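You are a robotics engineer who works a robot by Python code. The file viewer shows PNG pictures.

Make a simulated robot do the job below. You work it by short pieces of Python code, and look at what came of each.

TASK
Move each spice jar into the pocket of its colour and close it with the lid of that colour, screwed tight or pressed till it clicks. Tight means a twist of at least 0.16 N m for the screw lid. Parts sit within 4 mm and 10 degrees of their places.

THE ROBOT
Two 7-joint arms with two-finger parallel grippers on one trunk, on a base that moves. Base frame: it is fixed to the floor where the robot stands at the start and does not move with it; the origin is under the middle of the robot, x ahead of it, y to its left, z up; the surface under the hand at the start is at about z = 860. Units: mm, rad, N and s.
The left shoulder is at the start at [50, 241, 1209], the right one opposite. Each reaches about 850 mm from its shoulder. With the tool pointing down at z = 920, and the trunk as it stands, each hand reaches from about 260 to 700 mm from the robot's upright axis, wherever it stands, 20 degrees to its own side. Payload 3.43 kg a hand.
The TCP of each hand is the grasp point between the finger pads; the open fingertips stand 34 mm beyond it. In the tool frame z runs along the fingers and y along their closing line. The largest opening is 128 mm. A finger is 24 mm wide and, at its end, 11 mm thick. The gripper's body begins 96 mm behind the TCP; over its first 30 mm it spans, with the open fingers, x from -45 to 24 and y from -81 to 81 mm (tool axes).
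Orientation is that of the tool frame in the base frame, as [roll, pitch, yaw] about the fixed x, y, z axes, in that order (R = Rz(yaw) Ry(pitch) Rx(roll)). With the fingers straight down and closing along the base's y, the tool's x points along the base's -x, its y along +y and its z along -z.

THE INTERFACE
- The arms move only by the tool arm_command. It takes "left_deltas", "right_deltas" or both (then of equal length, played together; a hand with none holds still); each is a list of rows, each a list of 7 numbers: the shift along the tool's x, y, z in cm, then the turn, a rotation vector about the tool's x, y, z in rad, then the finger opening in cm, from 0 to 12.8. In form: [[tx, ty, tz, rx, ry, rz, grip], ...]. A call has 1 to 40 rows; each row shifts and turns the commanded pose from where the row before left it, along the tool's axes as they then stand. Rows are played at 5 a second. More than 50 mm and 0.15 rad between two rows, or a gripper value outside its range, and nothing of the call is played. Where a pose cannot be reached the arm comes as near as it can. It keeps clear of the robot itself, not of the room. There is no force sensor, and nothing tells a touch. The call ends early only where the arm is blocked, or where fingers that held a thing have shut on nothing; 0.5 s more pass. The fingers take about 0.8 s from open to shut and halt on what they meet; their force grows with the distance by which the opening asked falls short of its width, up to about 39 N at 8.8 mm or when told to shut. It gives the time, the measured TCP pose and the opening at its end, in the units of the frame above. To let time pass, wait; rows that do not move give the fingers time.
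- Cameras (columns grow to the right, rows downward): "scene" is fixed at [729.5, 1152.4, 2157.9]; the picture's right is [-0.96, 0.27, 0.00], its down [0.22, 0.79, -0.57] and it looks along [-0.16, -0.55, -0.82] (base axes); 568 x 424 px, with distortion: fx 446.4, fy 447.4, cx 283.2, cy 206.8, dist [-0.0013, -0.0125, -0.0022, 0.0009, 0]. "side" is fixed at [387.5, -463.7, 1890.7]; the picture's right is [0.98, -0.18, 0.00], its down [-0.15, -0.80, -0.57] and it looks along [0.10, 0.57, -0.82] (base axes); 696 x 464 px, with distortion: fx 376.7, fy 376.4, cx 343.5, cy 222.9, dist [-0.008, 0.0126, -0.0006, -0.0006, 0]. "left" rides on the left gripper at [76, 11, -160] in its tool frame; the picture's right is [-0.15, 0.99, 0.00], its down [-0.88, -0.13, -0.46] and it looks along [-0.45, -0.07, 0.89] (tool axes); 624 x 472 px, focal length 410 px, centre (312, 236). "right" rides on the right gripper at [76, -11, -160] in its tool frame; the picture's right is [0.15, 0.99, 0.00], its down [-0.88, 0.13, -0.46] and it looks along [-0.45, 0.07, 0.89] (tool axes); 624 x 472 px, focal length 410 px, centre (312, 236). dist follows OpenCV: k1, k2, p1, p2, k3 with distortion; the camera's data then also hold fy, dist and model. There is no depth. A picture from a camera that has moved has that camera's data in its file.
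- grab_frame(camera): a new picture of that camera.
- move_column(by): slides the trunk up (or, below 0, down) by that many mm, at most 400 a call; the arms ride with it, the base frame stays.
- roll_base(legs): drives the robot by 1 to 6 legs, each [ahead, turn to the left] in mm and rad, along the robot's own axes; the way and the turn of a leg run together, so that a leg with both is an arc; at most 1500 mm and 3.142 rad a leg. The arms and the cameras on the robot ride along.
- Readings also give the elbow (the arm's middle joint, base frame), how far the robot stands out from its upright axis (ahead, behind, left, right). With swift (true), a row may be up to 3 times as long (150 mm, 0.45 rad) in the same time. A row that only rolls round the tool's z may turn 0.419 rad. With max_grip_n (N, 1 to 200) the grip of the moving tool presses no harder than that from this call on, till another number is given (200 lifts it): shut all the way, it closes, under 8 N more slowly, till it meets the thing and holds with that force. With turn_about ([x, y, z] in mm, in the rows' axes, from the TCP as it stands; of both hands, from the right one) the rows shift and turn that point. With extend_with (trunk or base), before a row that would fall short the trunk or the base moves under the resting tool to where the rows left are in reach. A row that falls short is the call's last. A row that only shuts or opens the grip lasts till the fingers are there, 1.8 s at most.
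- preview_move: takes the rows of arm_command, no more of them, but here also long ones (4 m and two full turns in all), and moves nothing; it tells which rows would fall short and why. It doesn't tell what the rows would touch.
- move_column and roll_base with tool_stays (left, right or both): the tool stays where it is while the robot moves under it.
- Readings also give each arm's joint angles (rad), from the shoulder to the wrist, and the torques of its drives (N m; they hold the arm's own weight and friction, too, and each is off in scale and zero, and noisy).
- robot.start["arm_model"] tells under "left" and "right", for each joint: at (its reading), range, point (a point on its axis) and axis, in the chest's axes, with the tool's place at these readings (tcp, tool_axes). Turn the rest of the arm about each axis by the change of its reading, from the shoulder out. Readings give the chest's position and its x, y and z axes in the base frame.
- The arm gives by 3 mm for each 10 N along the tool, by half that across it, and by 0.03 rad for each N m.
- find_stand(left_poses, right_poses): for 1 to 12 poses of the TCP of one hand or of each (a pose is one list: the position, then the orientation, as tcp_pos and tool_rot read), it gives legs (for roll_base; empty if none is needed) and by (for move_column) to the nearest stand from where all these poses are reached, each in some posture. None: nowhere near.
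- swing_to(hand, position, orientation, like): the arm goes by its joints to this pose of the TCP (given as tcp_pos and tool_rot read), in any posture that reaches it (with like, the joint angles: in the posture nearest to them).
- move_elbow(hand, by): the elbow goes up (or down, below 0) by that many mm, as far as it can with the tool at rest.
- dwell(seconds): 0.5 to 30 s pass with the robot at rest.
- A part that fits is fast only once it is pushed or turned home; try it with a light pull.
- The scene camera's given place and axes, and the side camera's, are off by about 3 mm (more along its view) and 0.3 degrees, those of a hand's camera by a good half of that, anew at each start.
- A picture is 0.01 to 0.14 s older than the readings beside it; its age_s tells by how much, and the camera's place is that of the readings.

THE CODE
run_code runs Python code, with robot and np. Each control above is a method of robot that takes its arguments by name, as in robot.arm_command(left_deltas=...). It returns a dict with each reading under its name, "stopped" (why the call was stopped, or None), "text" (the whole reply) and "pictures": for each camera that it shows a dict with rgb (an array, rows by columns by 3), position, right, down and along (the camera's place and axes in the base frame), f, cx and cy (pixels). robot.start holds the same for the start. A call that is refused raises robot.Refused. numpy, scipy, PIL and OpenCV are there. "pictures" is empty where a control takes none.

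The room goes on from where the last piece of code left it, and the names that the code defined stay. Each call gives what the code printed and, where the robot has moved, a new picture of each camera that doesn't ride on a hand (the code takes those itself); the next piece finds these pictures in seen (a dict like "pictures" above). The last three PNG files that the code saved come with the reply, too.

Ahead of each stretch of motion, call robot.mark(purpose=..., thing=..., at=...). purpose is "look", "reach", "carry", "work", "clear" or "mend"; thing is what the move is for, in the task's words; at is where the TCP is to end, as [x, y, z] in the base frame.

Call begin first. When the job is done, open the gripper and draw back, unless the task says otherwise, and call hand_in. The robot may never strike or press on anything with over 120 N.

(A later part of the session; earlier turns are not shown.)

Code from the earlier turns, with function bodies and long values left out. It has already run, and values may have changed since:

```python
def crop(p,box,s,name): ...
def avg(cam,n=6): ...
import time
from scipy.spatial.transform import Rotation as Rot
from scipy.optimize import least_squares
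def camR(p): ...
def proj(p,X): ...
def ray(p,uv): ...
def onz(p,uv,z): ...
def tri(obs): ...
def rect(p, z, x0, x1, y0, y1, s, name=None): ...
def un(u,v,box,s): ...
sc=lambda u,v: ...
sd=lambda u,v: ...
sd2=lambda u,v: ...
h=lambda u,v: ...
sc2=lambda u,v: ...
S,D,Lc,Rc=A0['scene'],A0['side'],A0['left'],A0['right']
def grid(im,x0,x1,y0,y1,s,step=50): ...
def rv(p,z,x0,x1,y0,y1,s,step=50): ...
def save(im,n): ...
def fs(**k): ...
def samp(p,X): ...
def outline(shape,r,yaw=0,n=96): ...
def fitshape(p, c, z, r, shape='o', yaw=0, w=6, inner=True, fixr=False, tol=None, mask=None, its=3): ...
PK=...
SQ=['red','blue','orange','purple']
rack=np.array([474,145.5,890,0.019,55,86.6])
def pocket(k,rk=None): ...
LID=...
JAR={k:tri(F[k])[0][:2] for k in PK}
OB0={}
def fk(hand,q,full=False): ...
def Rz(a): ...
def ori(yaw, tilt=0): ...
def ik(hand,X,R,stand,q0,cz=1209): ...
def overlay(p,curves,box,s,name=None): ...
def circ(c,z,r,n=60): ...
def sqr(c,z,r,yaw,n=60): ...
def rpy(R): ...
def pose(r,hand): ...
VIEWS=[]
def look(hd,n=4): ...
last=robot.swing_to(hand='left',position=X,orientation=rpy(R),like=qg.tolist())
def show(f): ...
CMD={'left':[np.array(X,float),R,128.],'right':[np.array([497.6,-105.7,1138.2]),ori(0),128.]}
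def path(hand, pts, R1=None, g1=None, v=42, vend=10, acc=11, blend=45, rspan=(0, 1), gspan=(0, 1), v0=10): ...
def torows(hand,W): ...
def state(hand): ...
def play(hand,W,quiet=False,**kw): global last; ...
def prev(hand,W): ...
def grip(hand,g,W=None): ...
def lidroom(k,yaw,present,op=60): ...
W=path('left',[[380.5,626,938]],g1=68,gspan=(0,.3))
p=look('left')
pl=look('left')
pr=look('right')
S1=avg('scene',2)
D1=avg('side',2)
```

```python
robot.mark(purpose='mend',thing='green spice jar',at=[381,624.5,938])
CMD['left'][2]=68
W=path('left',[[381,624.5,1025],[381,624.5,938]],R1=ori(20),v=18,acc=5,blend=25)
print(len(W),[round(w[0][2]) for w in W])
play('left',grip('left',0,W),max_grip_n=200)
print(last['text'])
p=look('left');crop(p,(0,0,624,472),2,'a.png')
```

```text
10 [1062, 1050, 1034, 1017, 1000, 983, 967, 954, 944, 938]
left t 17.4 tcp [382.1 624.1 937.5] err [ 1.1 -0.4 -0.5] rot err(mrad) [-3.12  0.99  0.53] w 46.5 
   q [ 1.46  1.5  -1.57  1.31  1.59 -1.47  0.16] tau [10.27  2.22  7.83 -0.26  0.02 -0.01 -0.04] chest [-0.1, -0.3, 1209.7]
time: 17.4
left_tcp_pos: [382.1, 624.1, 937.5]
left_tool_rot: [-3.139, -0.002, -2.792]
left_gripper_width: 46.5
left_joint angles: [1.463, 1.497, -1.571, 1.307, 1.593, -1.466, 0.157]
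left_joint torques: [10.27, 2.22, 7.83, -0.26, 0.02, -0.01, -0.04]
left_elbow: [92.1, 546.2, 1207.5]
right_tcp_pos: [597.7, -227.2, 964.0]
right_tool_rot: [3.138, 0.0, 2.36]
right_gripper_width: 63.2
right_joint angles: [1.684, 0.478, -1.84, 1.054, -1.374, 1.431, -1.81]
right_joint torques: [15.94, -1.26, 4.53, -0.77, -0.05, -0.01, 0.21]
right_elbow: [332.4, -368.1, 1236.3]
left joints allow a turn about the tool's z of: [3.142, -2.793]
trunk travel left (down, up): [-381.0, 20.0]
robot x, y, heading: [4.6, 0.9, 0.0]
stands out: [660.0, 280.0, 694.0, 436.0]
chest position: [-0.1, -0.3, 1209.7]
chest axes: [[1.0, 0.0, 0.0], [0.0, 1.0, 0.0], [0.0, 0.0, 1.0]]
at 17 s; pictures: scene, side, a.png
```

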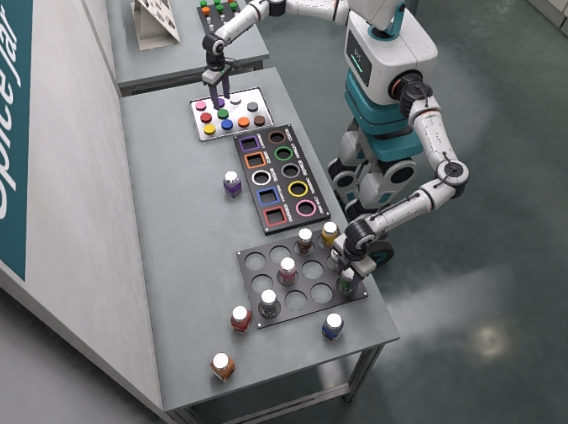

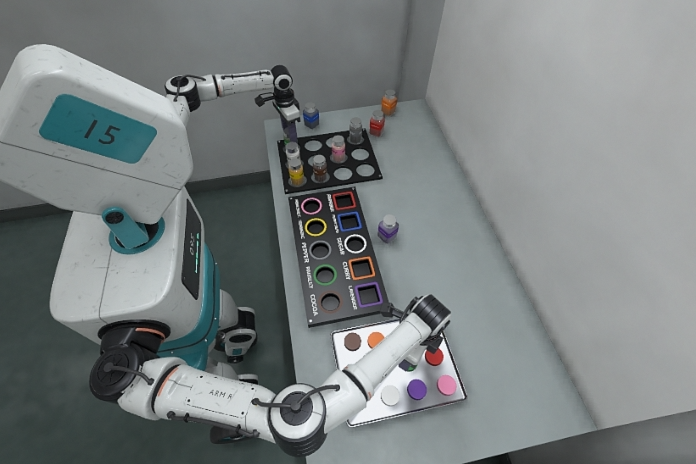

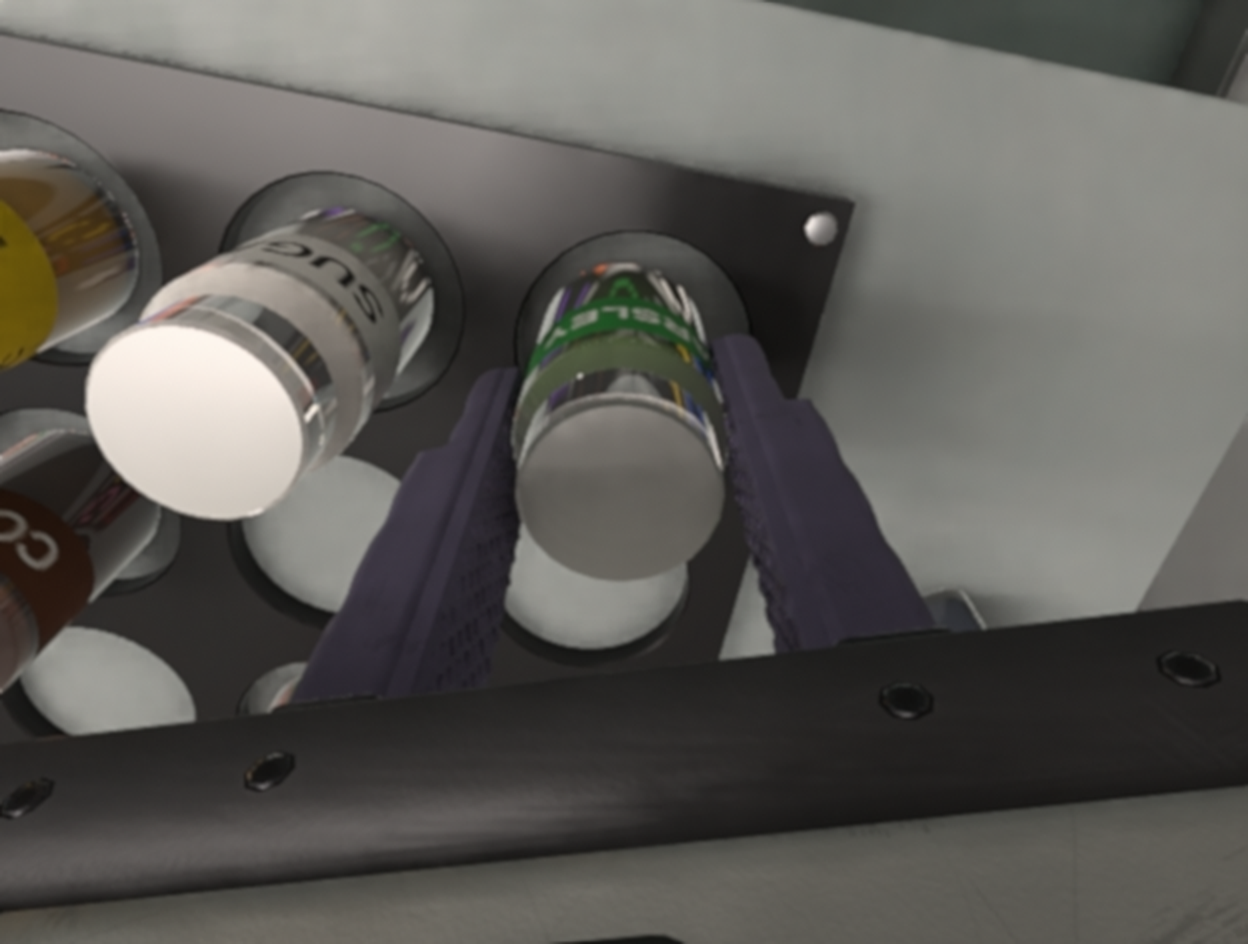

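```python
robot.mark(purpose='carry',thing='green spice jar',at=[421,57,946])
play('left',path('left',[[381,624.5,962]],v=8,acc=4,v0=4))
p2=look('left');crop(p2,(0,0,624,472),2,'a.png')
```

```text
left t 18.5 tcp [380.7 625.3 962.2] err [-0.3  0.8  0.2] rot err(mrad) [-3.12  0.99  0.53] w 46.5 
   q [ 1.5   1.5  -1.53  1.31  1.58 -1.54  0.16] tau [11.29  0.96  8.16 -0.19  0.02 -0.07 -0.09] chest [-0.1, -0.2, 1209.7]
at 19 s; pictures: scene, side, a.png
```

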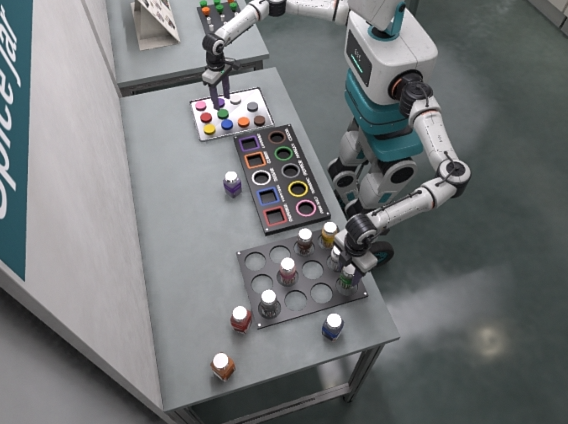

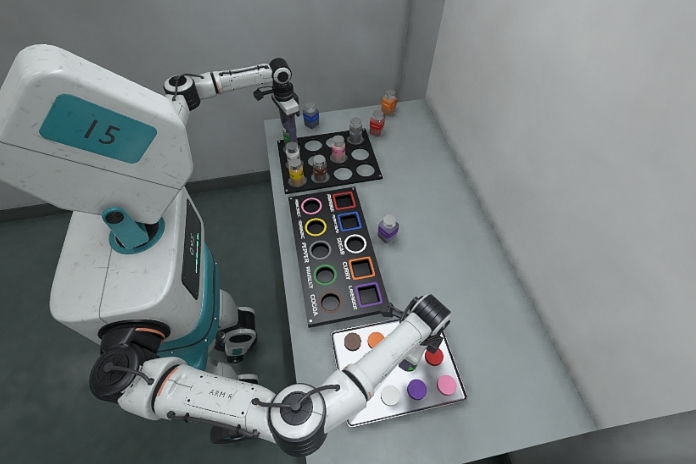

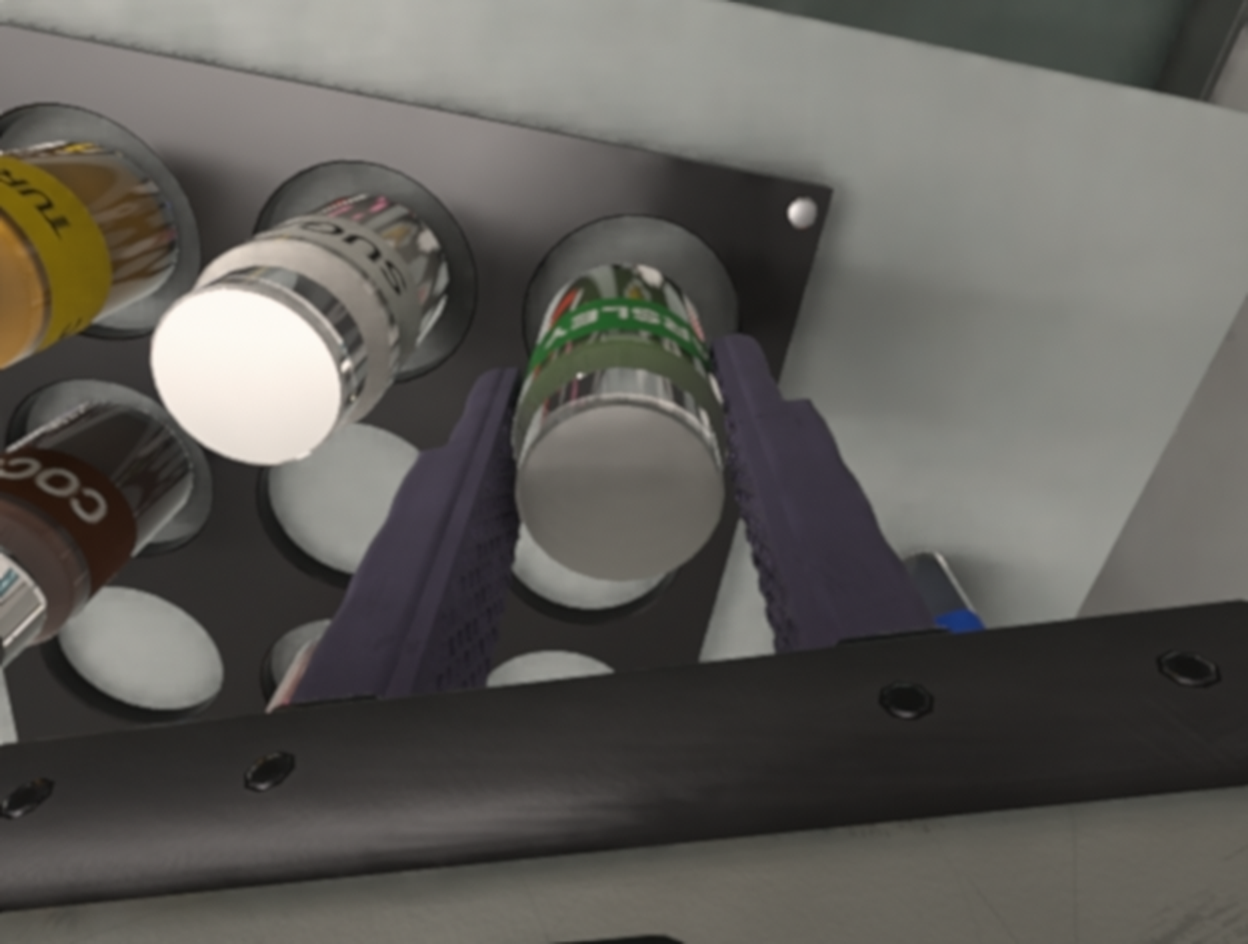

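```python
play('left',path('left',[[381,624.5,1075],[421,57,1075],[421,57,985]],R1=ori(-10),blend=[30,70],rspan=(.2,.85),acc=8))
pl=look('left');crop(pl,(0,0,624,472),2,'a.png')
print(pl['R'].T@(pl['position']-pl['tcp']))
for k in PK: print(k,pocket(k),show(fitshape(pl,pocket(k),890,34.5,'s' if k in SQ else 'o',rack[3],w=4,inner='bright')))
for z in (1002,1004): print(show(fitshape(pl,[421,57],z,20,w=4)))
```

```text
left t 23.5 tcp [419.9  57.6 985.2] err [-1.1  0.6  0.2] rot err(mrad) [-3.36  1.62 -5.06] w 46.5 
   q [ 1.59  0.42 -1.56  1.79  1.59 -1.58  1.19] tau [20.58  0.34  8.58  0.02 -0.03 -0.07 -0.08] chest [0.2, -0.6, 1210.8]
[  75.48   10.15 -158.06]
red [525.7  319.71 890.  ] None
blue [527.34 233.13 890.  ] [527.29 228.63] z 890.0 r 34.04 frac 0.64 rms 0.07
white [528.99 146.54 890.  ] [529.18 142.69] z 890.0 r 34.18 frac 0.71 rms 0.09
orange [530.64  59.96 890.  ] [529.61  57.09] z 890.0 r 34.16 frac 0.35 rms 0.15
purple [532.28 -26.62 890.  ] [531.74 -27.83] z 890.0 r 33.10 frac 0.32 rms 0.08
pink [415.72 317.62 890.  ] None
yellow [417.36 231.04 890.  ] [418.24 226.23] z 890.0 r 33.91 frac 0.54 rms 0.06
grey [419.01 144.46 890.  ] [420.05 140.44] z 890.0 r 33.76 frac 1.00 rms 0.07
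green [420.66  57.87 890.  ] [421.85  54.79] z 890.0 r 33.73 frac 0.61 rms 0.06
brown [422.3  -28.71 890.  ] [423.8  -31.01] z 890.0 r 33.68 frac 0.58 rms 0.09
[420.    55.79] z 1002.0 r 21.11 frac 0.56 rms 0.19
[419.46  55.87] z 1004.0 r 20.37 frac 0.54 rms 0.15
at 24 s; pictures: scene, side, a.png
```

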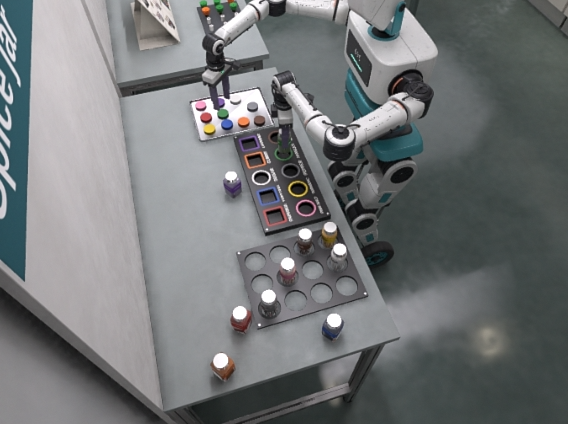

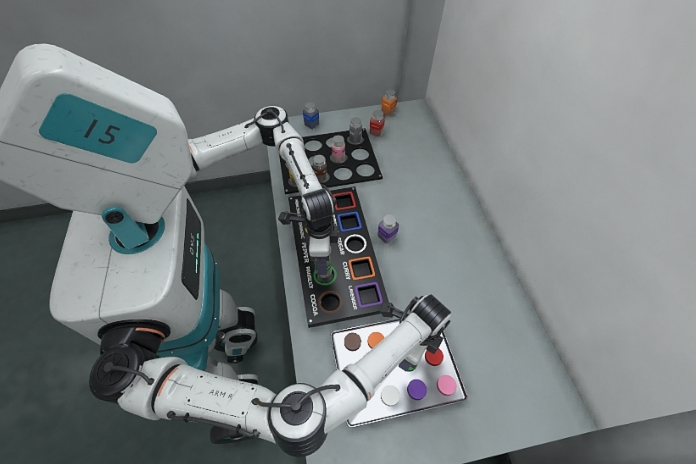

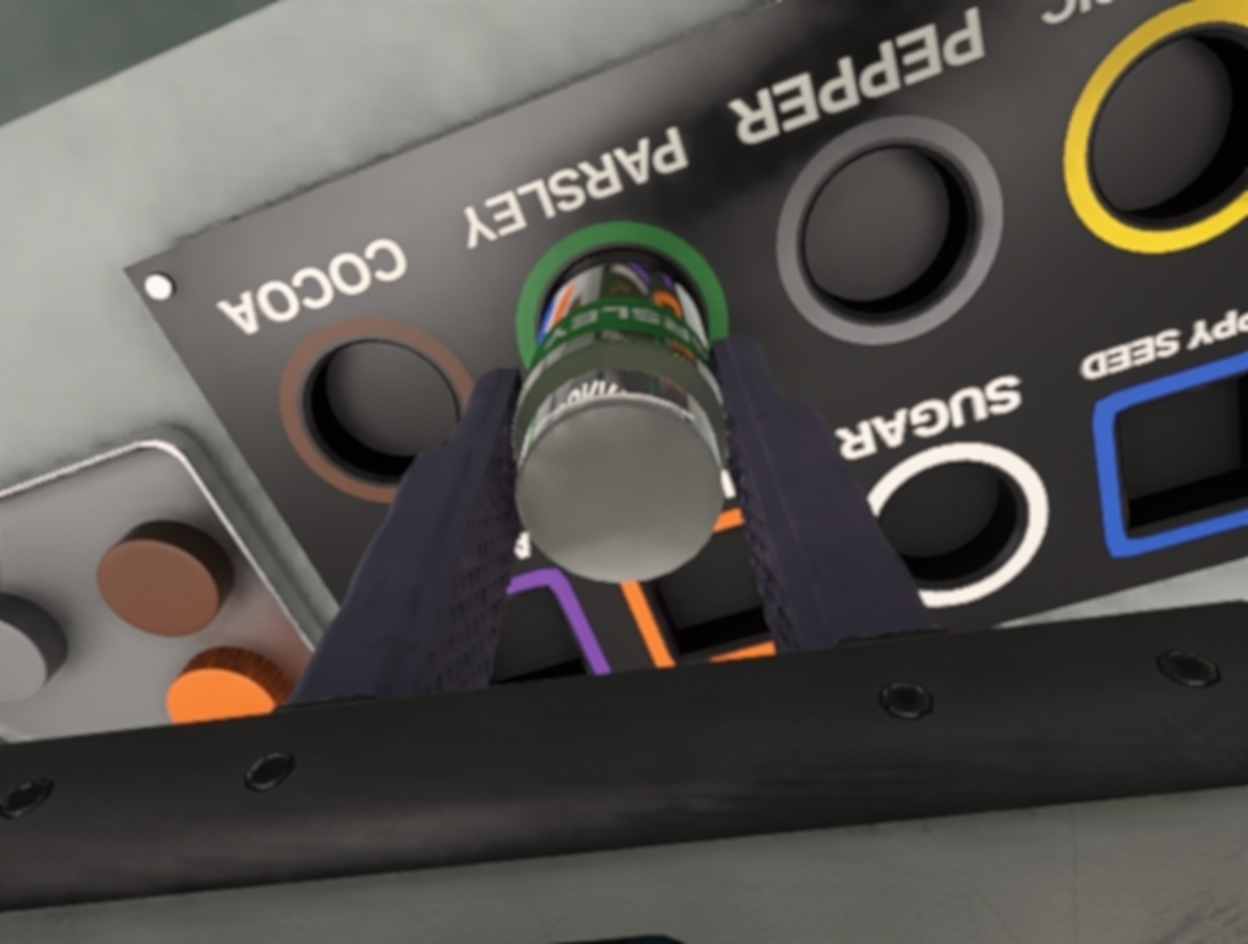

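```python
def nomHE(hd):
    s=1 if hd=='left' else -1
    M=np.array([[-0.1465*s,0.9892,0],[-0.8803,-0.1304*s,-0.4561],[-0.4512,-0.0668*s,0.8899]]);U,_,Vt=np.linalg.svd(M)
    return np.array([76.2,11.2*s,-159.7]),U@Vt
PAR={'he_left':np.zeros(7),'he_right':np.zeros(7),'rack':np.array([474,145.5,888,0.019,55.5,87.3]),'rP':np.array([34.6]),'J':np.array([956.,20.]),'L':np.array([877.,23.4])}
def toolpose(v):
    t,M=nomHE(v['hand']);R2=camR(v).T@M
    R=Rot.from_matrix(np.array([v['R'],R2])).mean().as_matrix()
    return .5*(v['tcp']+v['position']-R@t),R
def cal(v,d=None,par=None):
    par=par or PAR
    if 'X0' not in v: v['X0'],v['R0']=toolpose(v)
    d=v.get('d',np.zeros(6)) if d is None else d
    t,M=nomHE(v['hand']);he=par['he_'+v['hand']]
    X=v['X0']+d[:3];R=Rot.from_rotvec(d[3:]/1000).as_matrix()@v['R0']
    Mw=M@Rot.from_rotvec(he[3:6]/1000).as_matrix()@R.T
    return dict(rgb=v['rgb'],f32=v['f32'],position=X+R@(t+he[:3]),right=Mw[0],down=Mw[1],along=Mw[2],f=v['f']+he[6],cx=311.5,cy=235.5,X=X,R=R)
def edgeres(c,o,par):
    kind,k,euv=o
    if kind=='P':
        C=pocket(k,par['rack']);r=par['rP'][0]
    else:
        C=np.r_[par[kind+k],par[kind][0]];r=par[kind][1]
    Q=onz(c,euv,C[2]);d=Q[:,:2]-C[:2]
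    if kind=='P' and k in SQ: e=np.abs(d@Rz(par['rack'][3])[:2,:2]).max(1)-r
    else: e=np.linalg.norm(d,axis=1)-r
    return e/(((Q-c['position'])@c['along'])/c['f'])/.4
def observe(v,P=(),J=(),L=(),minf=.3,verbose=False):
    c=cal(v);v['obs']=[]
    for kind,ks in (('P',P),('J',J),('L',L)):
        for k in ks:
            if kind=='P': f=fitshape(c,pocket(k,PAR['rack']),PAR['rack'][2],PAR['rP'][0],'s' if k in SQ else 'o',PAR['rack'][3],w=4,inner='bright')
            else:
                c0=PAR.get(kind+k,np.array((JAR if kind=='J' else LID)[k],float))
                f=fitshape(c,c0,PAR[kind][0],PAR[kind][1],w=3.5,inner=True)
            if verbose: print(kind,k,show(f))
            if f and f['frac']>(minf if kind=='P' else .55) and (kind=='P' or abs(f['r']-PAR[kind][1])<.6):
                v['obs'].append((kind,k,f['euv'][::2]))
                if kind!='P': PAR.setdefault(kind+k,f['c'])
SIG=np.array([.6,.6,.6,1.5,1.5,1.5])
def BA(views):
    keys=list(PAR);ix=np.cumsum([0]+[len(PAR[k]) for k in keys]);n=ix[-1]
    x0=np.concatenate([PAR[k] for k in keys]+[v.get('d',np.zeros(6)) for v in views])
    def un_(x): return {k:x[ix[i]:ix[i+1]] for i,k in enumerate(keys)}
    def f(x):
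        par=un_(x);r=[par['he_'+h_]/[2,2,2.5,3,3,3,1.5] for h_ in('left','right')]
        for i,v in enumerate(views):
            d=x[n+6*i:n+6*i+6];c=cal(v,d,par);r.append(d/SIG)
            for o in v['obs']:
                e=edgeres(c,o,par);r.append(e/(1+e*e)**.25)
        return np.concatenate(r)
    s=least_squares(f,x0,x_scale='jac',max_nfev=25)
    sd_=un_(np.sqrt(np.diag(np.linalg.pinv(s.jac.T@s.jac))))
    PAR.update(un_(s.x))
    for i,v in enumerate(views): v['d']=s.x[n+6*i:n+6*i+6]
    for k in keys: print(k,PAR[k],'+-',sd_[k])
    print('rack yaw',PAR['rack'][3])
    for v in views: print(v['hand'],v['d'],[(o[0]+o[1],round(float(np.sqrt(np.mean(edgeres(cal(v),o,PAR)**2))*.4),2)) for o in v['obs']])
for v in VIEWS: observe(v,P=PK,J=['white','yellow','brown','pink'] if v['hand']=='left' else [],L=LID if v['hand']=='right' else (['brown'] if v is pl else []))
t=time.time();BA(VIEWS);print(time.time()-t)
```

```text
he_left [ 0.57  2.08 -1.93 -1.96 -0.07 -1.77  0.99] +- [1.11 1.02 1.83 0.96 1.09 1.42 0.76]
he_right [-1.94 -1.86  1.94 -1.46  1.93 -0.11  0.46] +- [1.1  0.99 1.83 1.3  1.53 1.59 0.97]
rack [477.43 145.26 885.15   0.02  55.95  87.98] +- [0.96 0.97 1.93 0.   0.1  0.16]
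rP [34.81] +- [0.06]
J [957.43  19.91] +- [1.92 0.05]
L [880.13  23.26] +- [1.94 0.05]
Jbrown [468.38 461.18] +- [1.18 1.11]
Jpink [551.12 546.64] +- [1.36 1.19]
Lyellow [ 668.75 -158.18] +- [1.17 1.07]
Lred [ 670.13 -227.78] +- [1.2 1.1]
Lblue [ 596.11 -165.6 ] +- [1.07 1.02]
Lgreen [ 600.37 -229.21] +- [1.1  1.05]
Lwhite [ 532.05 -300.46] +- [1.04 1.08]
Lbrown [ 465.44 -150.91] +- [0.93 0.93]
Lgrey [ 473.11 -238.04] +- [0.96 0.99]
Jwhite [382.3 543.5] +- [1.12 1.06]
Jyellow [383.99 459.5 ] +- [1.07 1.05]
Lpink [ 678.96 -303.09] +- [1.25 1.16]
rack yaw 0.019861203999950255
left [1.18 0.21 0.21 0.19 1.   0.45] [('Pred', 0.18), ('Pblue', 0.1), ('Pwhite', 0.32), ('Porange', 0.3), ('Ppurple', 0.17), ('Ppink', 0.12), ('Pyellow', 0.08), ('Pgrey', 0.22), ('Pgreen', 0.09), ('Jbrown', 0.17), ('Jpink', 0.22)]
right [ 0.28  0.04 -0.58 -0.03 -0.04 -0.45] [('Pblue', 0.13), ('Pwhite', 0.25), ('Porange', 0.13), ('Ppurple', 0.13), ('Pgrey', 0.17), ('Pgreen', 0.22), ('Lyellow', 0.15), ('Lred', 0.15), ('Lblue', 0.17), ('Lgreen', 0.19), ('Lwhite', 0.25), ('Lbrown', 0.25), ('Lgrey', 0.14)]
left [-0.01 -0.07 -0.17  0.28 -0.67 -0.03] [('Jwhite', 0.22), ('Jyellow', 0.2), ('Jbrown', 0.23)]
left [-0.04 -0.19  0.33 -0.46 -0.25 -0.02] [('Jwhite', 0.33)]
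left [-0.08  0.38  0.38 -0.36 -1.72  0.01] [('Jwhite', 0.33), ('Jyellow', 0.18), ('Jbrown', 0.28), ('Jpink', 0.59)]
right [-0.22 -0.07  0.47 -0.34 -0.12  0.52] [('Lyellow', 0.15), ('Lred', 0.25), ('Lpink', 0.14), ('Lblue', 0.37), ('Lgreen', 0.15), ('Lwhite', 0.21)]
left [-0.66  0.3   0.05 -0.31 -0.39 -0.33] [('Jwhite', 0.34)]
left [ 0.09 -0.57 -0.45  0.13  0.23  0.04] [('Jwhite', 0.24)]
left [-0.54 -0.03 -0.24  1.01  1.23 -0.64] [('Pblue', 0.16), ('Pwhite', 0.29), ('Porange', 0.32), ('Ppurple', 1.26), ('Pyellow', 0.19), ('Pgrey', 0.24), ('Pgreen', 0.29), ('Pbrown', 0.32), ('Lbrown', 0.17)]
3.9119577407836914
at 24 s; pictures: none, as the robot has not moved
```

```python
rack=PAR['rack']
c=cal(pl);cg=cal(VIEWS[6])
print(c['X'],cg['X'],1000*Rot.from_matrix(c['R']@ori(-10).T).as_rotvec(),1000*Rot.from_matrix(cg['R']@ori(20).T).as_rotvec())
zt=PAR['J'][0]+c['X'][2]-cg['X'][2]
def heldtop(c,z,r):
    a=-c['R'][:2,0];a=a/np.linalg.norm(a)
    return fitshape(c,c['X'],z,r,w=3.5,mask=lambda N:N@a>-.35,tol=.2)
f=heldtop(c,zt,19.9);fg=heldtop(cg,PAR['J'][0],19.9)
print(show(f),c['R'].T@(np.r_[f['c'],zt]-c['X']),pocket('green'))
print(show(fg),cg['R'].T@(np.r_[fg['c'],PAR['J'][0]]-cg['X']))
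overlay(c,[circ(f['c'],zt,19.9),circ(f['c'],zt-96,23.4),circ(f['c'],zt-25,23.4),circ(pocket('green'),rack[2],34.8),circ(pocket('grey'),rack[2],27),circ(pocket('grey'),rack[2]-4,24.8),circ(pocket('grey'),rack[2]-22,24.8)],(230,50,510,300),5,'a.png');
```

```text
[419.64  57.01 984.15] [380.56 624.25 937.46] [-2.    2.54 -5.79] [-4.35  1.33 -0.26]
[419.99  57.66] z 1004.1 r 20.54 frac 0.45 rms 0.09 [ -0.18   0.65 -19.98] [423.24  56.19 885.15]
[380.14 624.92] z 957.4 r 20.49 frac 0.47 rms 0.07 [  0.22   0.7  -19.98]
at 24 s; pictures: a.png
```

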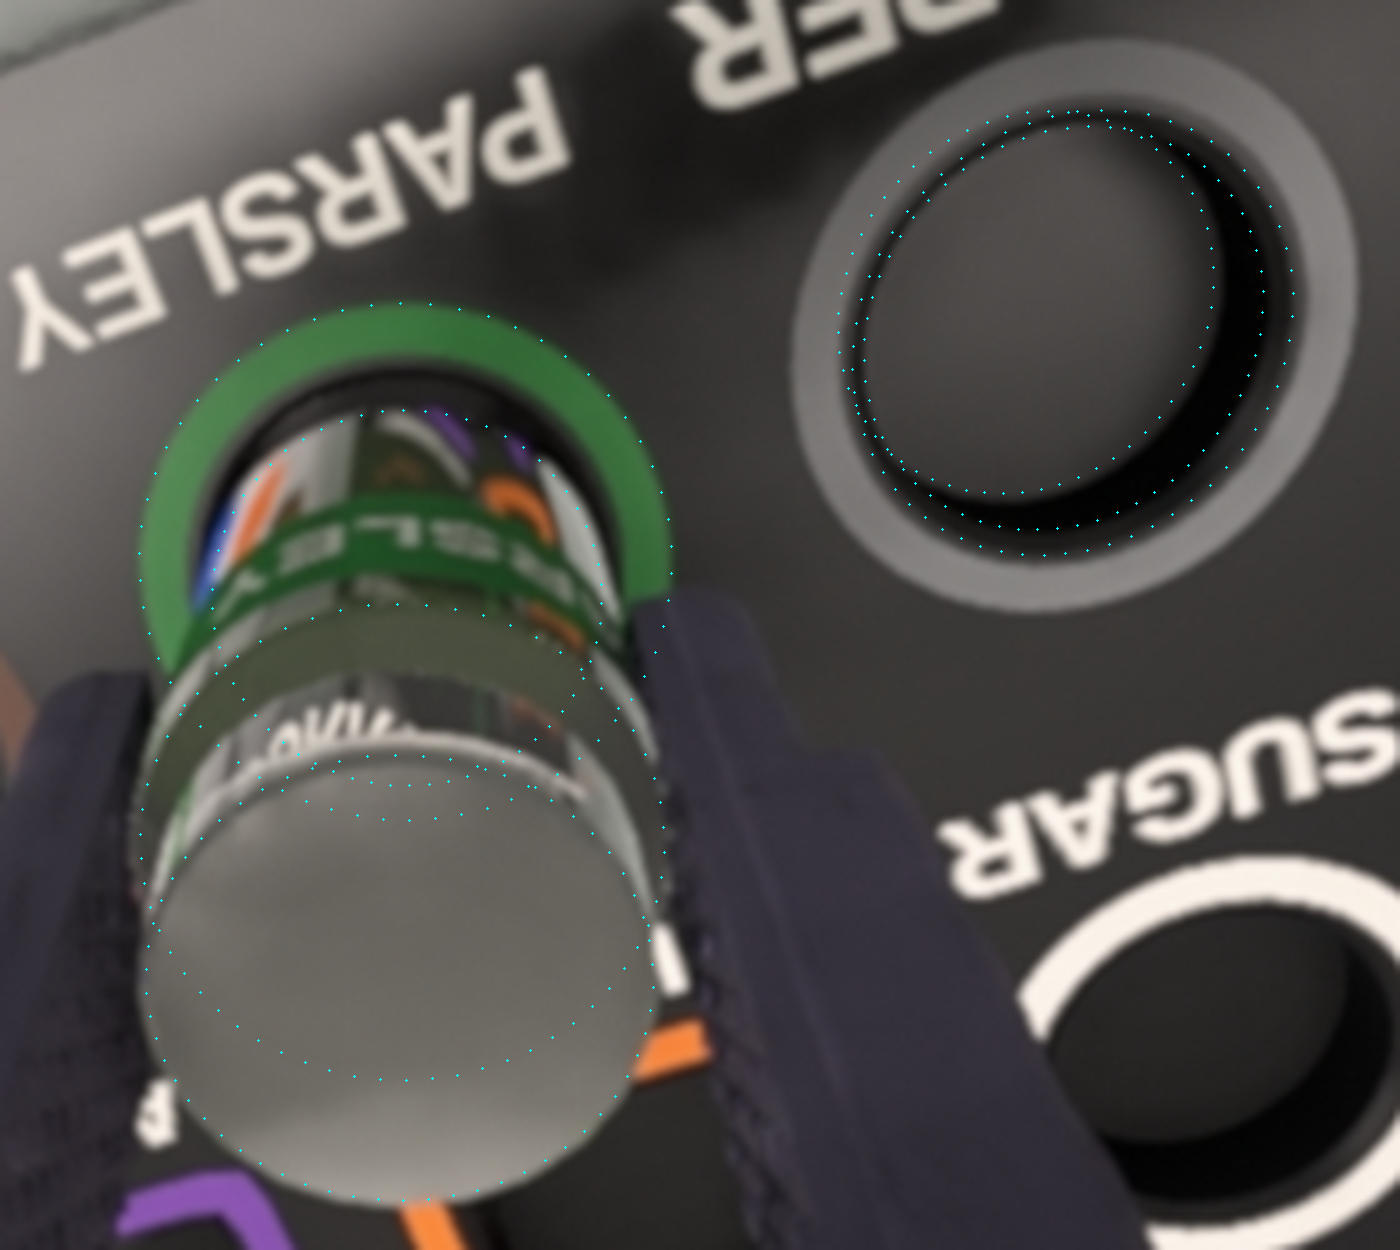

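```python
X=CMD['left'][0]+[3.1,-1.3,0]
robot.mark(purpose='carry',thing='green spice jar',at=[X[0],X[1],941])
play('left',path('left',[[X[0],X[1],970],[X[0],X[1],940.5]],v=12,vend=5,acc=5,blend=6))
p=look('left');observe(p,P=PK)
def locate(v,verbose=True):
    def f(d):
        c=cal(v,d);r=[d/SIG]
        for o in v['obs']:
            e=edgeres(c,o,PAR);r.append(e/(1+e*e)**.25)
        return np.concatenate(r)
    v['d']=least_squares(f,v.get('d',np.zeros(6))).x;c=cal(v)
    if verbose: print('loc',v['d'],'X',c['X'],'X-cmd',c['X']-CMD[v['hand']][0],'rot-cmd',1000*Rot.from_matrix(c['R']@CMD[v['hand']][1].T).as_rotvec(),[(o[0]+o[1],round(float(np.sqrt(np.mean(edgeres(c,o,PAR)**2))*.4),2)) for o in v['obs']])
    return c
c=locate(p);f=heldtop(c,c['X'][2]+20,19.9);print(show(f),c['R'].T@(np.r_[f['c'],f['z']]-c['X']))
crop(p,(0,0,624,472),2,'a.png')
```

```text
left t 25.0 tcp [423.6  55.4 942.5] err [-0.5 -0.3  2. ] rot err(mrad) [-2.38  1.44 -5.06] w 46.5 
   q [ 1.51  0.41 -1.61  1.76  1.51 -1.52  1.18] tau [15.86 -0.78  5.86 -0.09 -0.15  0.34 -0.11] chest [-0.7, 1.4, 1210.7]
loc [-0.23  1.21  0.15  0.83 -2.15 -0.11] X [423.18  55.8  942.4 ] X-cmd [-0.92  0.1   1.9 ] rot-cmd [-1.15 -0.21 -6.24] [('Pblue', 0.86), ('Pwhite', 0.19), ('Porange', 0.57), ('Pyellow', 0.25), ('Pgrey', 0.3), ('Pgreen', 0.19), ('Pbrown', 0.33)]
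[423.51  56.4 ] z 962.4 r 20.49 frac 0.40 rms 0.07 [ -0.22   0.62 -20.  ]
at 25 s; pictures: scene, side, a.png
```

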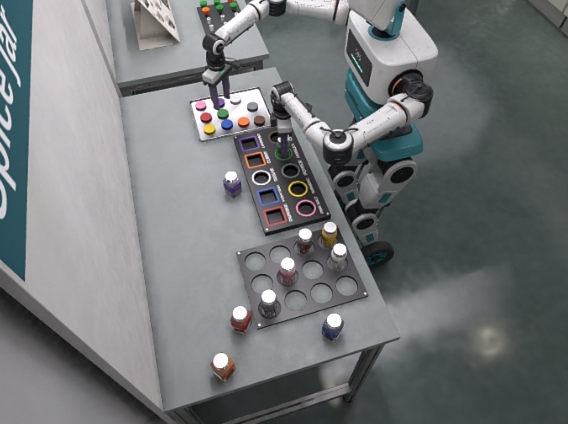

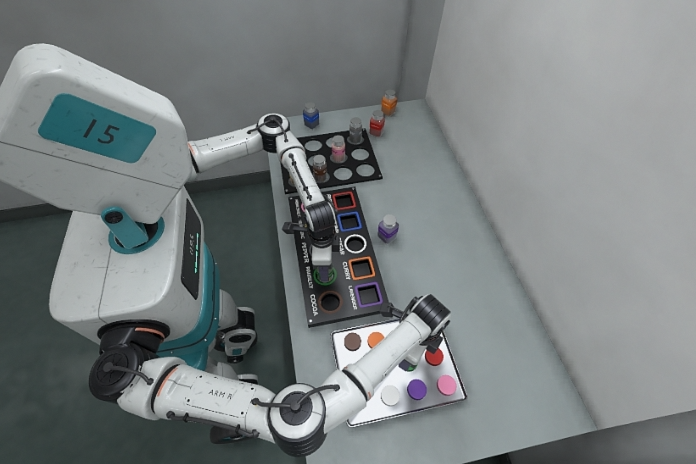

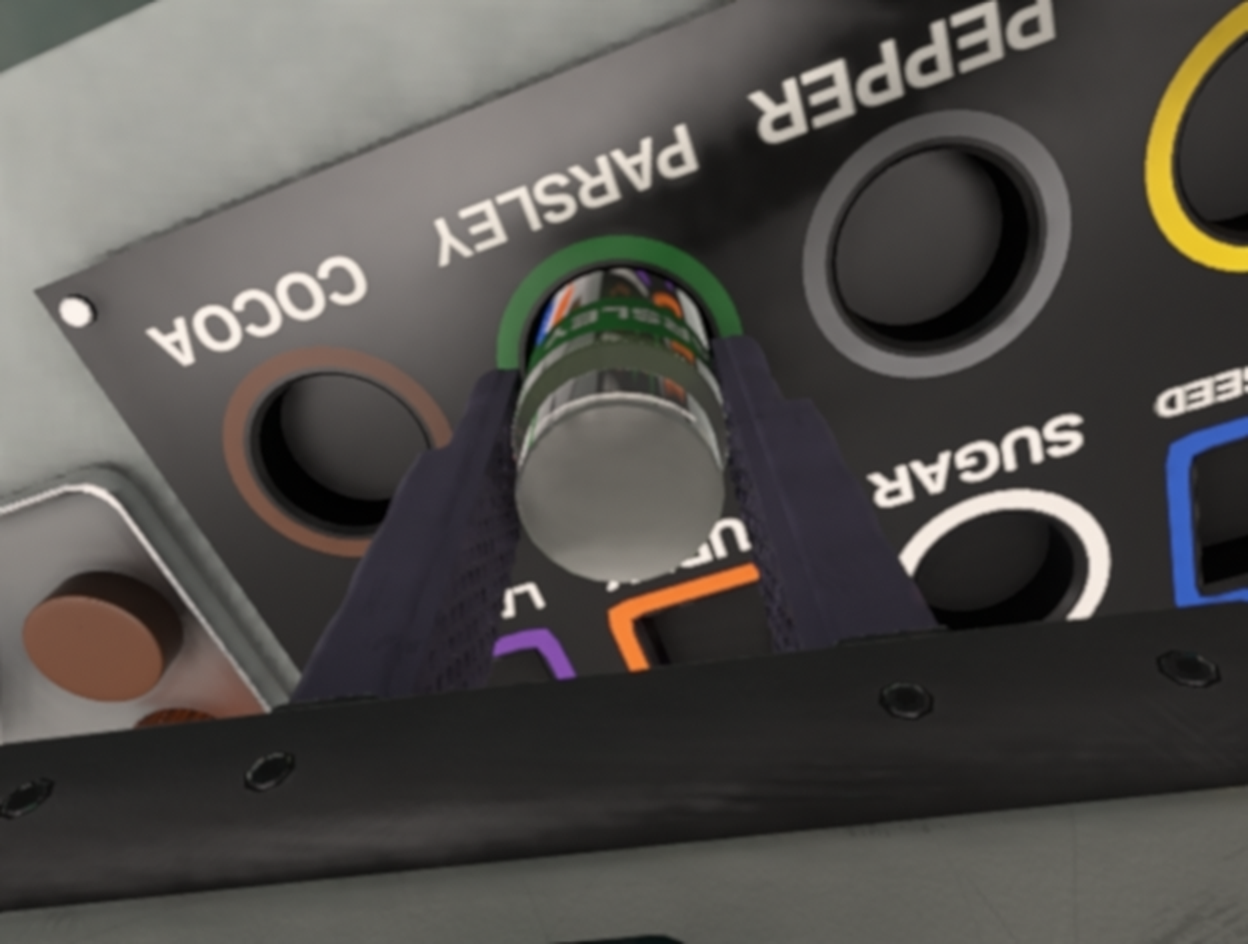

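```python
def release_go(hand,g,nxt,R1,thing,up=1045,g1=None):
    X=CMD[hand][0].copy()
    robot.mark(purpose='clear',thing=thing[0],at=[float(X[0]),float(X[1]),up])
    play(hand,grip(hand,g),quiet=True)
    assert last[hand+'_gripper_width']>g-5,last['text']
    robot.mark(purpose='reach',thing=thing[1],at=[float(x) for x in nxt])
    pts=[[X[0],X[1],up],[nxt[0],nxt[1],up]]+([list(nxt)] if abs(nxt[2]-up)>1 else [])
    L=np.linalg.norm(np.diff(np.array([X]+pts,float),axis=0),axis=1)
    play(hand,path(hand,pts,R1=R1,g1=g1,blend=[30,55],rspan=(L[0]/L.sum()*.9,.92),gspan=(.3,.7)))
release_go('left',68,[468.5,461,1045],ori(10),('green spice jar','brown spice jar'))
pL=look('left');observe(pL,P=PK,J=['white','yellow','brown','pink']);locate(pL)
ims=[]
for v,w in ((VIEWS[0],128),(VIEWS[1],128),(pL,pL['w']),(pr,63.2)):
    c=cal(v);row=[]
    for s in (-1,1):
        C=np.array([[x,s*w/2,34] for x in np.linspace(-12,12,7)]+[[12,s*w/2,z] for z in np.linspace(34,10,7)]+[[12,s*(w/2+y),34] for y in np.linspace(0,11,4)])@c['R'].T+c['X']
        u=proj(c,C[4]).astype(int);row.append(overlay(c,[C],(u[0]-30,u[1]-30,u[0]+30,u[1]+40),6))
    ims.append(np.vstack(row))
save(np.hstack(ims),'a.png')
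c=cal(pr)
overlay(c,[circ(PAR['L'+k],z,23.3) for k in ('white','yellow','pink','green') for z in (880.1,864)],(100,90,580,350),3.2,'b.png');
```

```text
left t 29.6 tcp [ 469.   460.8 1044.2] err [ 0.5 -0.2 -0.8] rot err(mrad) [-3.37 -1.6  -6.94] w 68.5 
   q [ 1.72  1.2  -1.54  1.47  1.61 -1.74  0.44] tau [15.57 -2.55  7.36 -0.47 -0.03  0.06 -0.08] chest [-0.5, 0.3, 1208.5]
loc [ 0.33  0.19 -0.44  0.61  0.4   0.3 ] X [ 468.82  460.57 1044.02] X-cmd [ 0.32 -0.43 -0.98] rot-cmd [-2.29 -1.35 -5.96] [('Pred', 0.22), ('Pblue', 0.15), ('Ppink', 0.18), ('Pyellow', 0.14), ('Jyellow', 0.19), ('Jbrown', 0.2)]
at 30 s; pictures: scene, side, a.png, b.png
```

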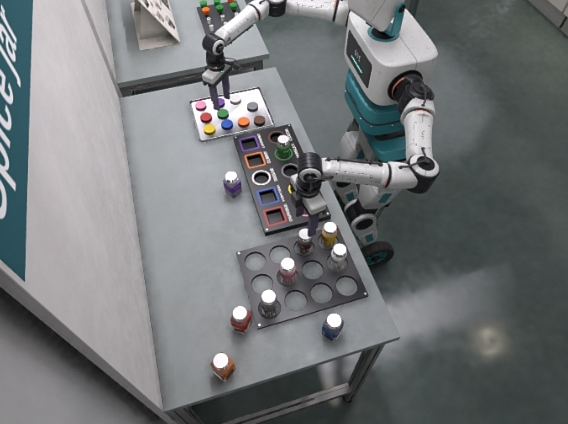

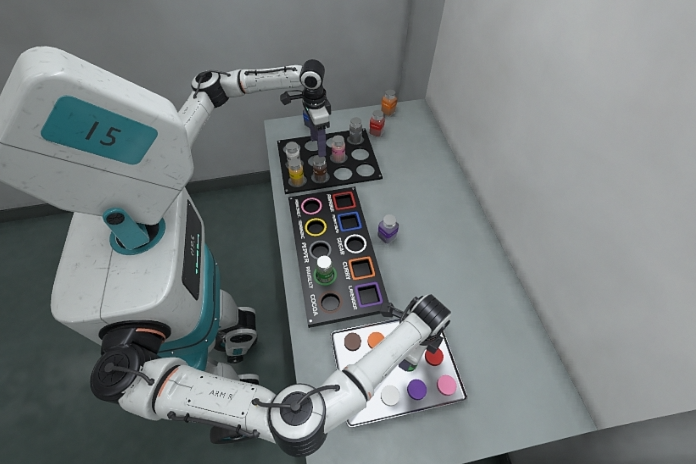

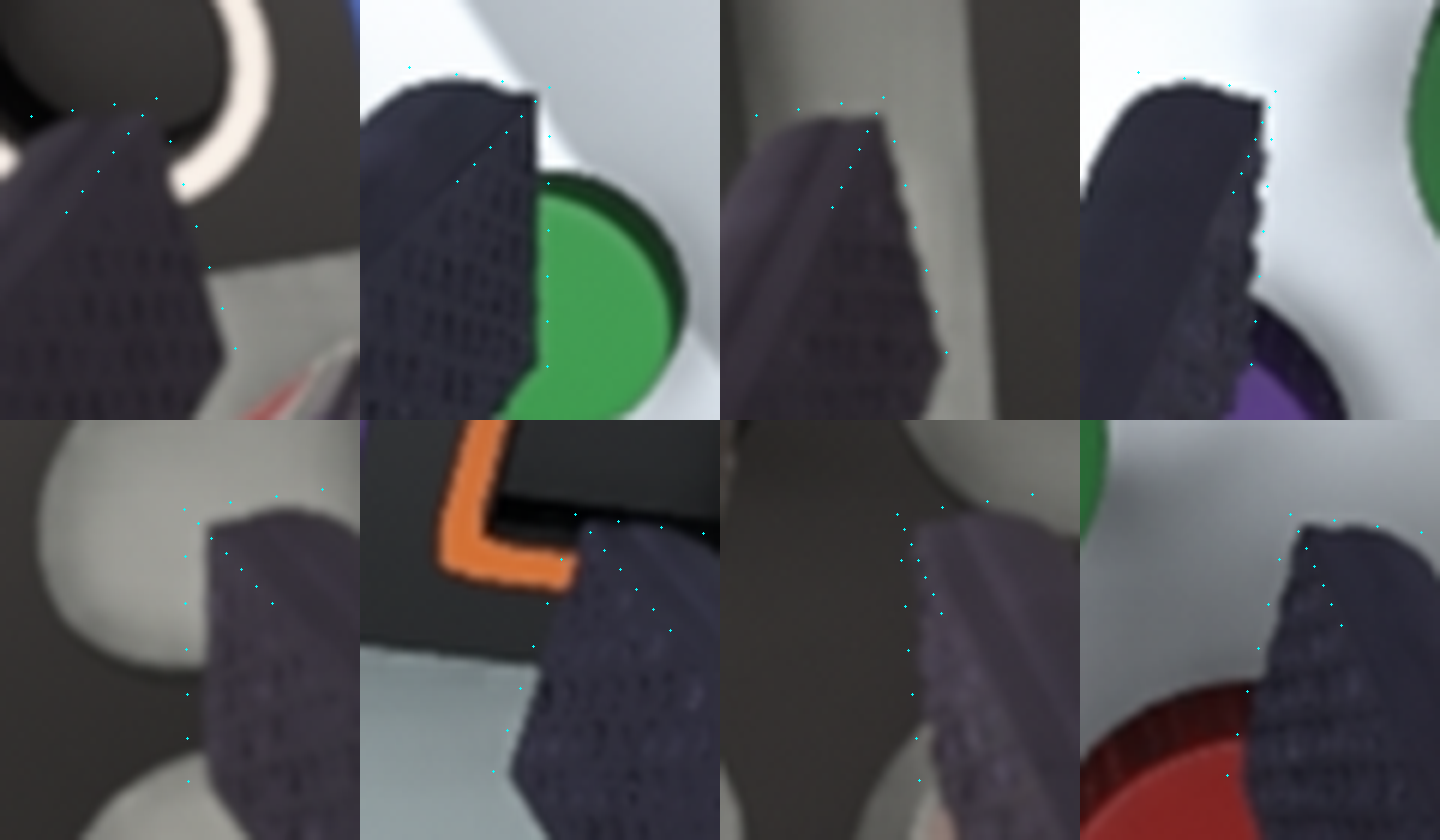

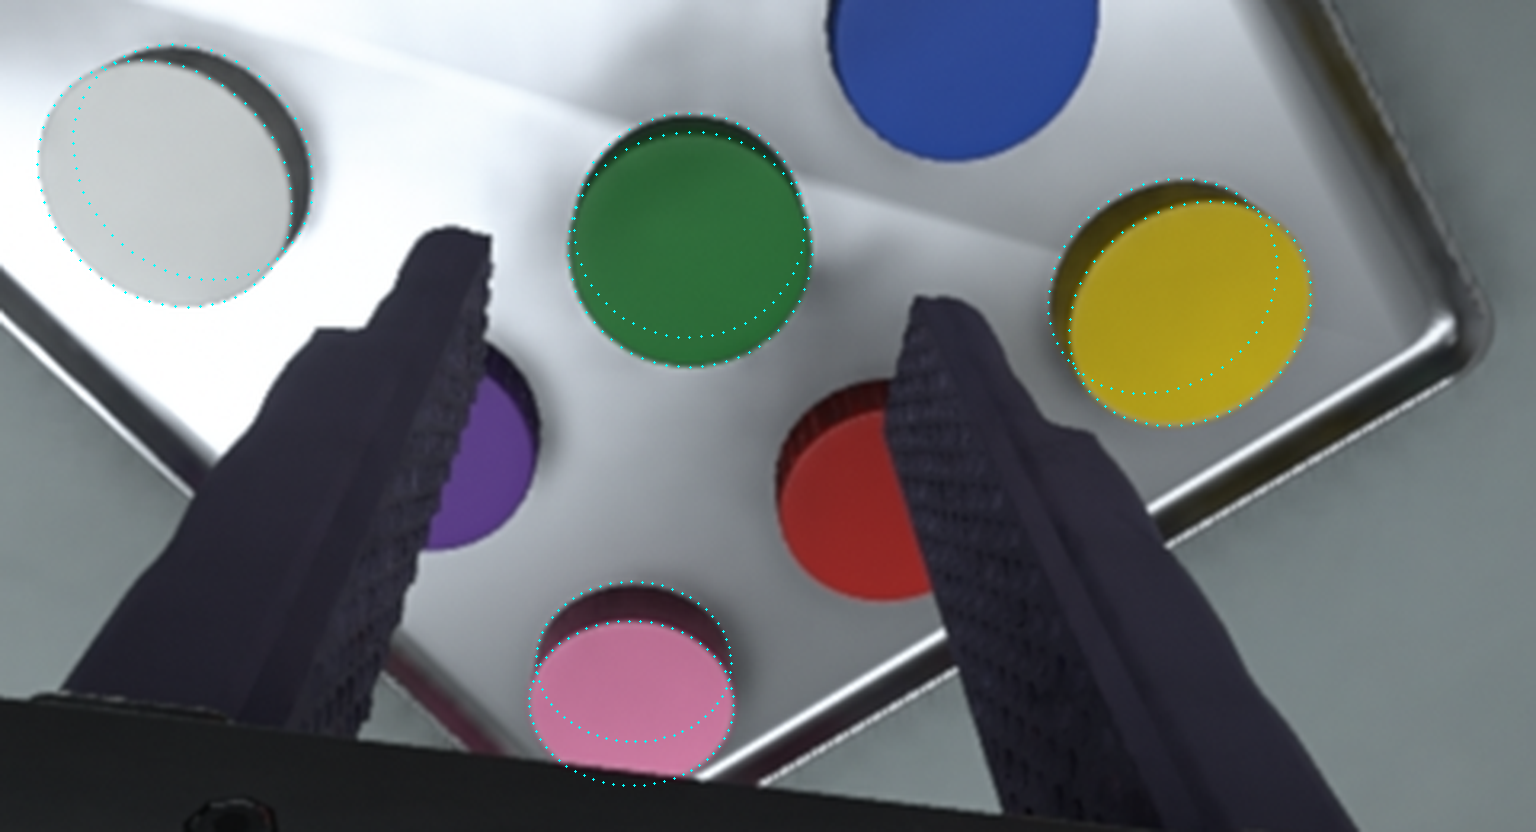

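```python
c=cal(pr);off=c['X']-CMD['right'][0];print(off)
X=np.r_[PAR['Lgreen'],901.5]-off*.7
robot.mark(purpose='reach',thing='green lid',at=X.tolist())
play('right',grip('right',0,path('right',[[X[0],X[1],935],X],v=20,vend=6,acc=8,blend=10)))
pg=look('right');crop(pg,(0,0,624,472),2,'a.png')
assert 42<last['right_gripper_width']<49
Pk=pocket('green')
robot.mark(purpose='carry',thing='green lid',at=[Pk[0],Pk[1],1000])
play('right',path('right',[[X[0],X[1],1050],[Pk[0],Pk[1],1050],[Pk[0],Pk[1],1020]],R1=ori(0),blend=[100,30],rspan=(.15,.9),acc=8))
pr2=look('right');crop(pr2,(0,0,624,472),2,'b.png')
observe(pg,L=[k for k in LID if k!='green']);observe(pr2,P=PK,L=['brown']);locate(pr2);
```

```text
[-0.51  0.82 -0.72]
right t 32.4 tcp [ 600.  -228.6  902.1] err [-0.73  1.19  0.09] rot err(mrad) [ 2.55 -2.54  3.81] w 45.8 
   q [ 1.58  0.46 -1.85  1.   -1.41  1.33 -1.83] tau [16.18 -1.05  4.2  -0.79  0.02 -0.07  0.2 ] chest [-0.5, 0.4, 1208.7]
right t 36.1 tcp [ 421.5   57.8 1019.2] err [-1.74  1.61 -0.8 ] rot err(mrad) [2.59 0.   2.59] w 45.8 
   q [ 1.8   0.04 -1.7   1.48 -1.32  1.47 -1.74] tau [12.03  0.09  5.05 -1.3  -0.1  -0.15  0.24] chest [0.0, -0.6, 1209.8]
loc [ 0.12 -0.44  0.22  0.69  0.52 -1.02] X [ 421.77   56.98 1019.82] X-cmd [-1.47  0.79 -0.18] rot-cmd [3.17 1.02 0.72] [('Pred', 0.18), ('Pblue', 0.12), ('Pwhite', 0.37), ('Porange', 0.11), ('Ppurple', 0.42), ('Pyellow', 0.13), ('Pgrey', 0.32), ('Pgreen', 0.3), ('Pbrown', 0.42), ('Lbrown', 0.26)]
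at 36 s; pictures: scene, side, a.png, b.png
```

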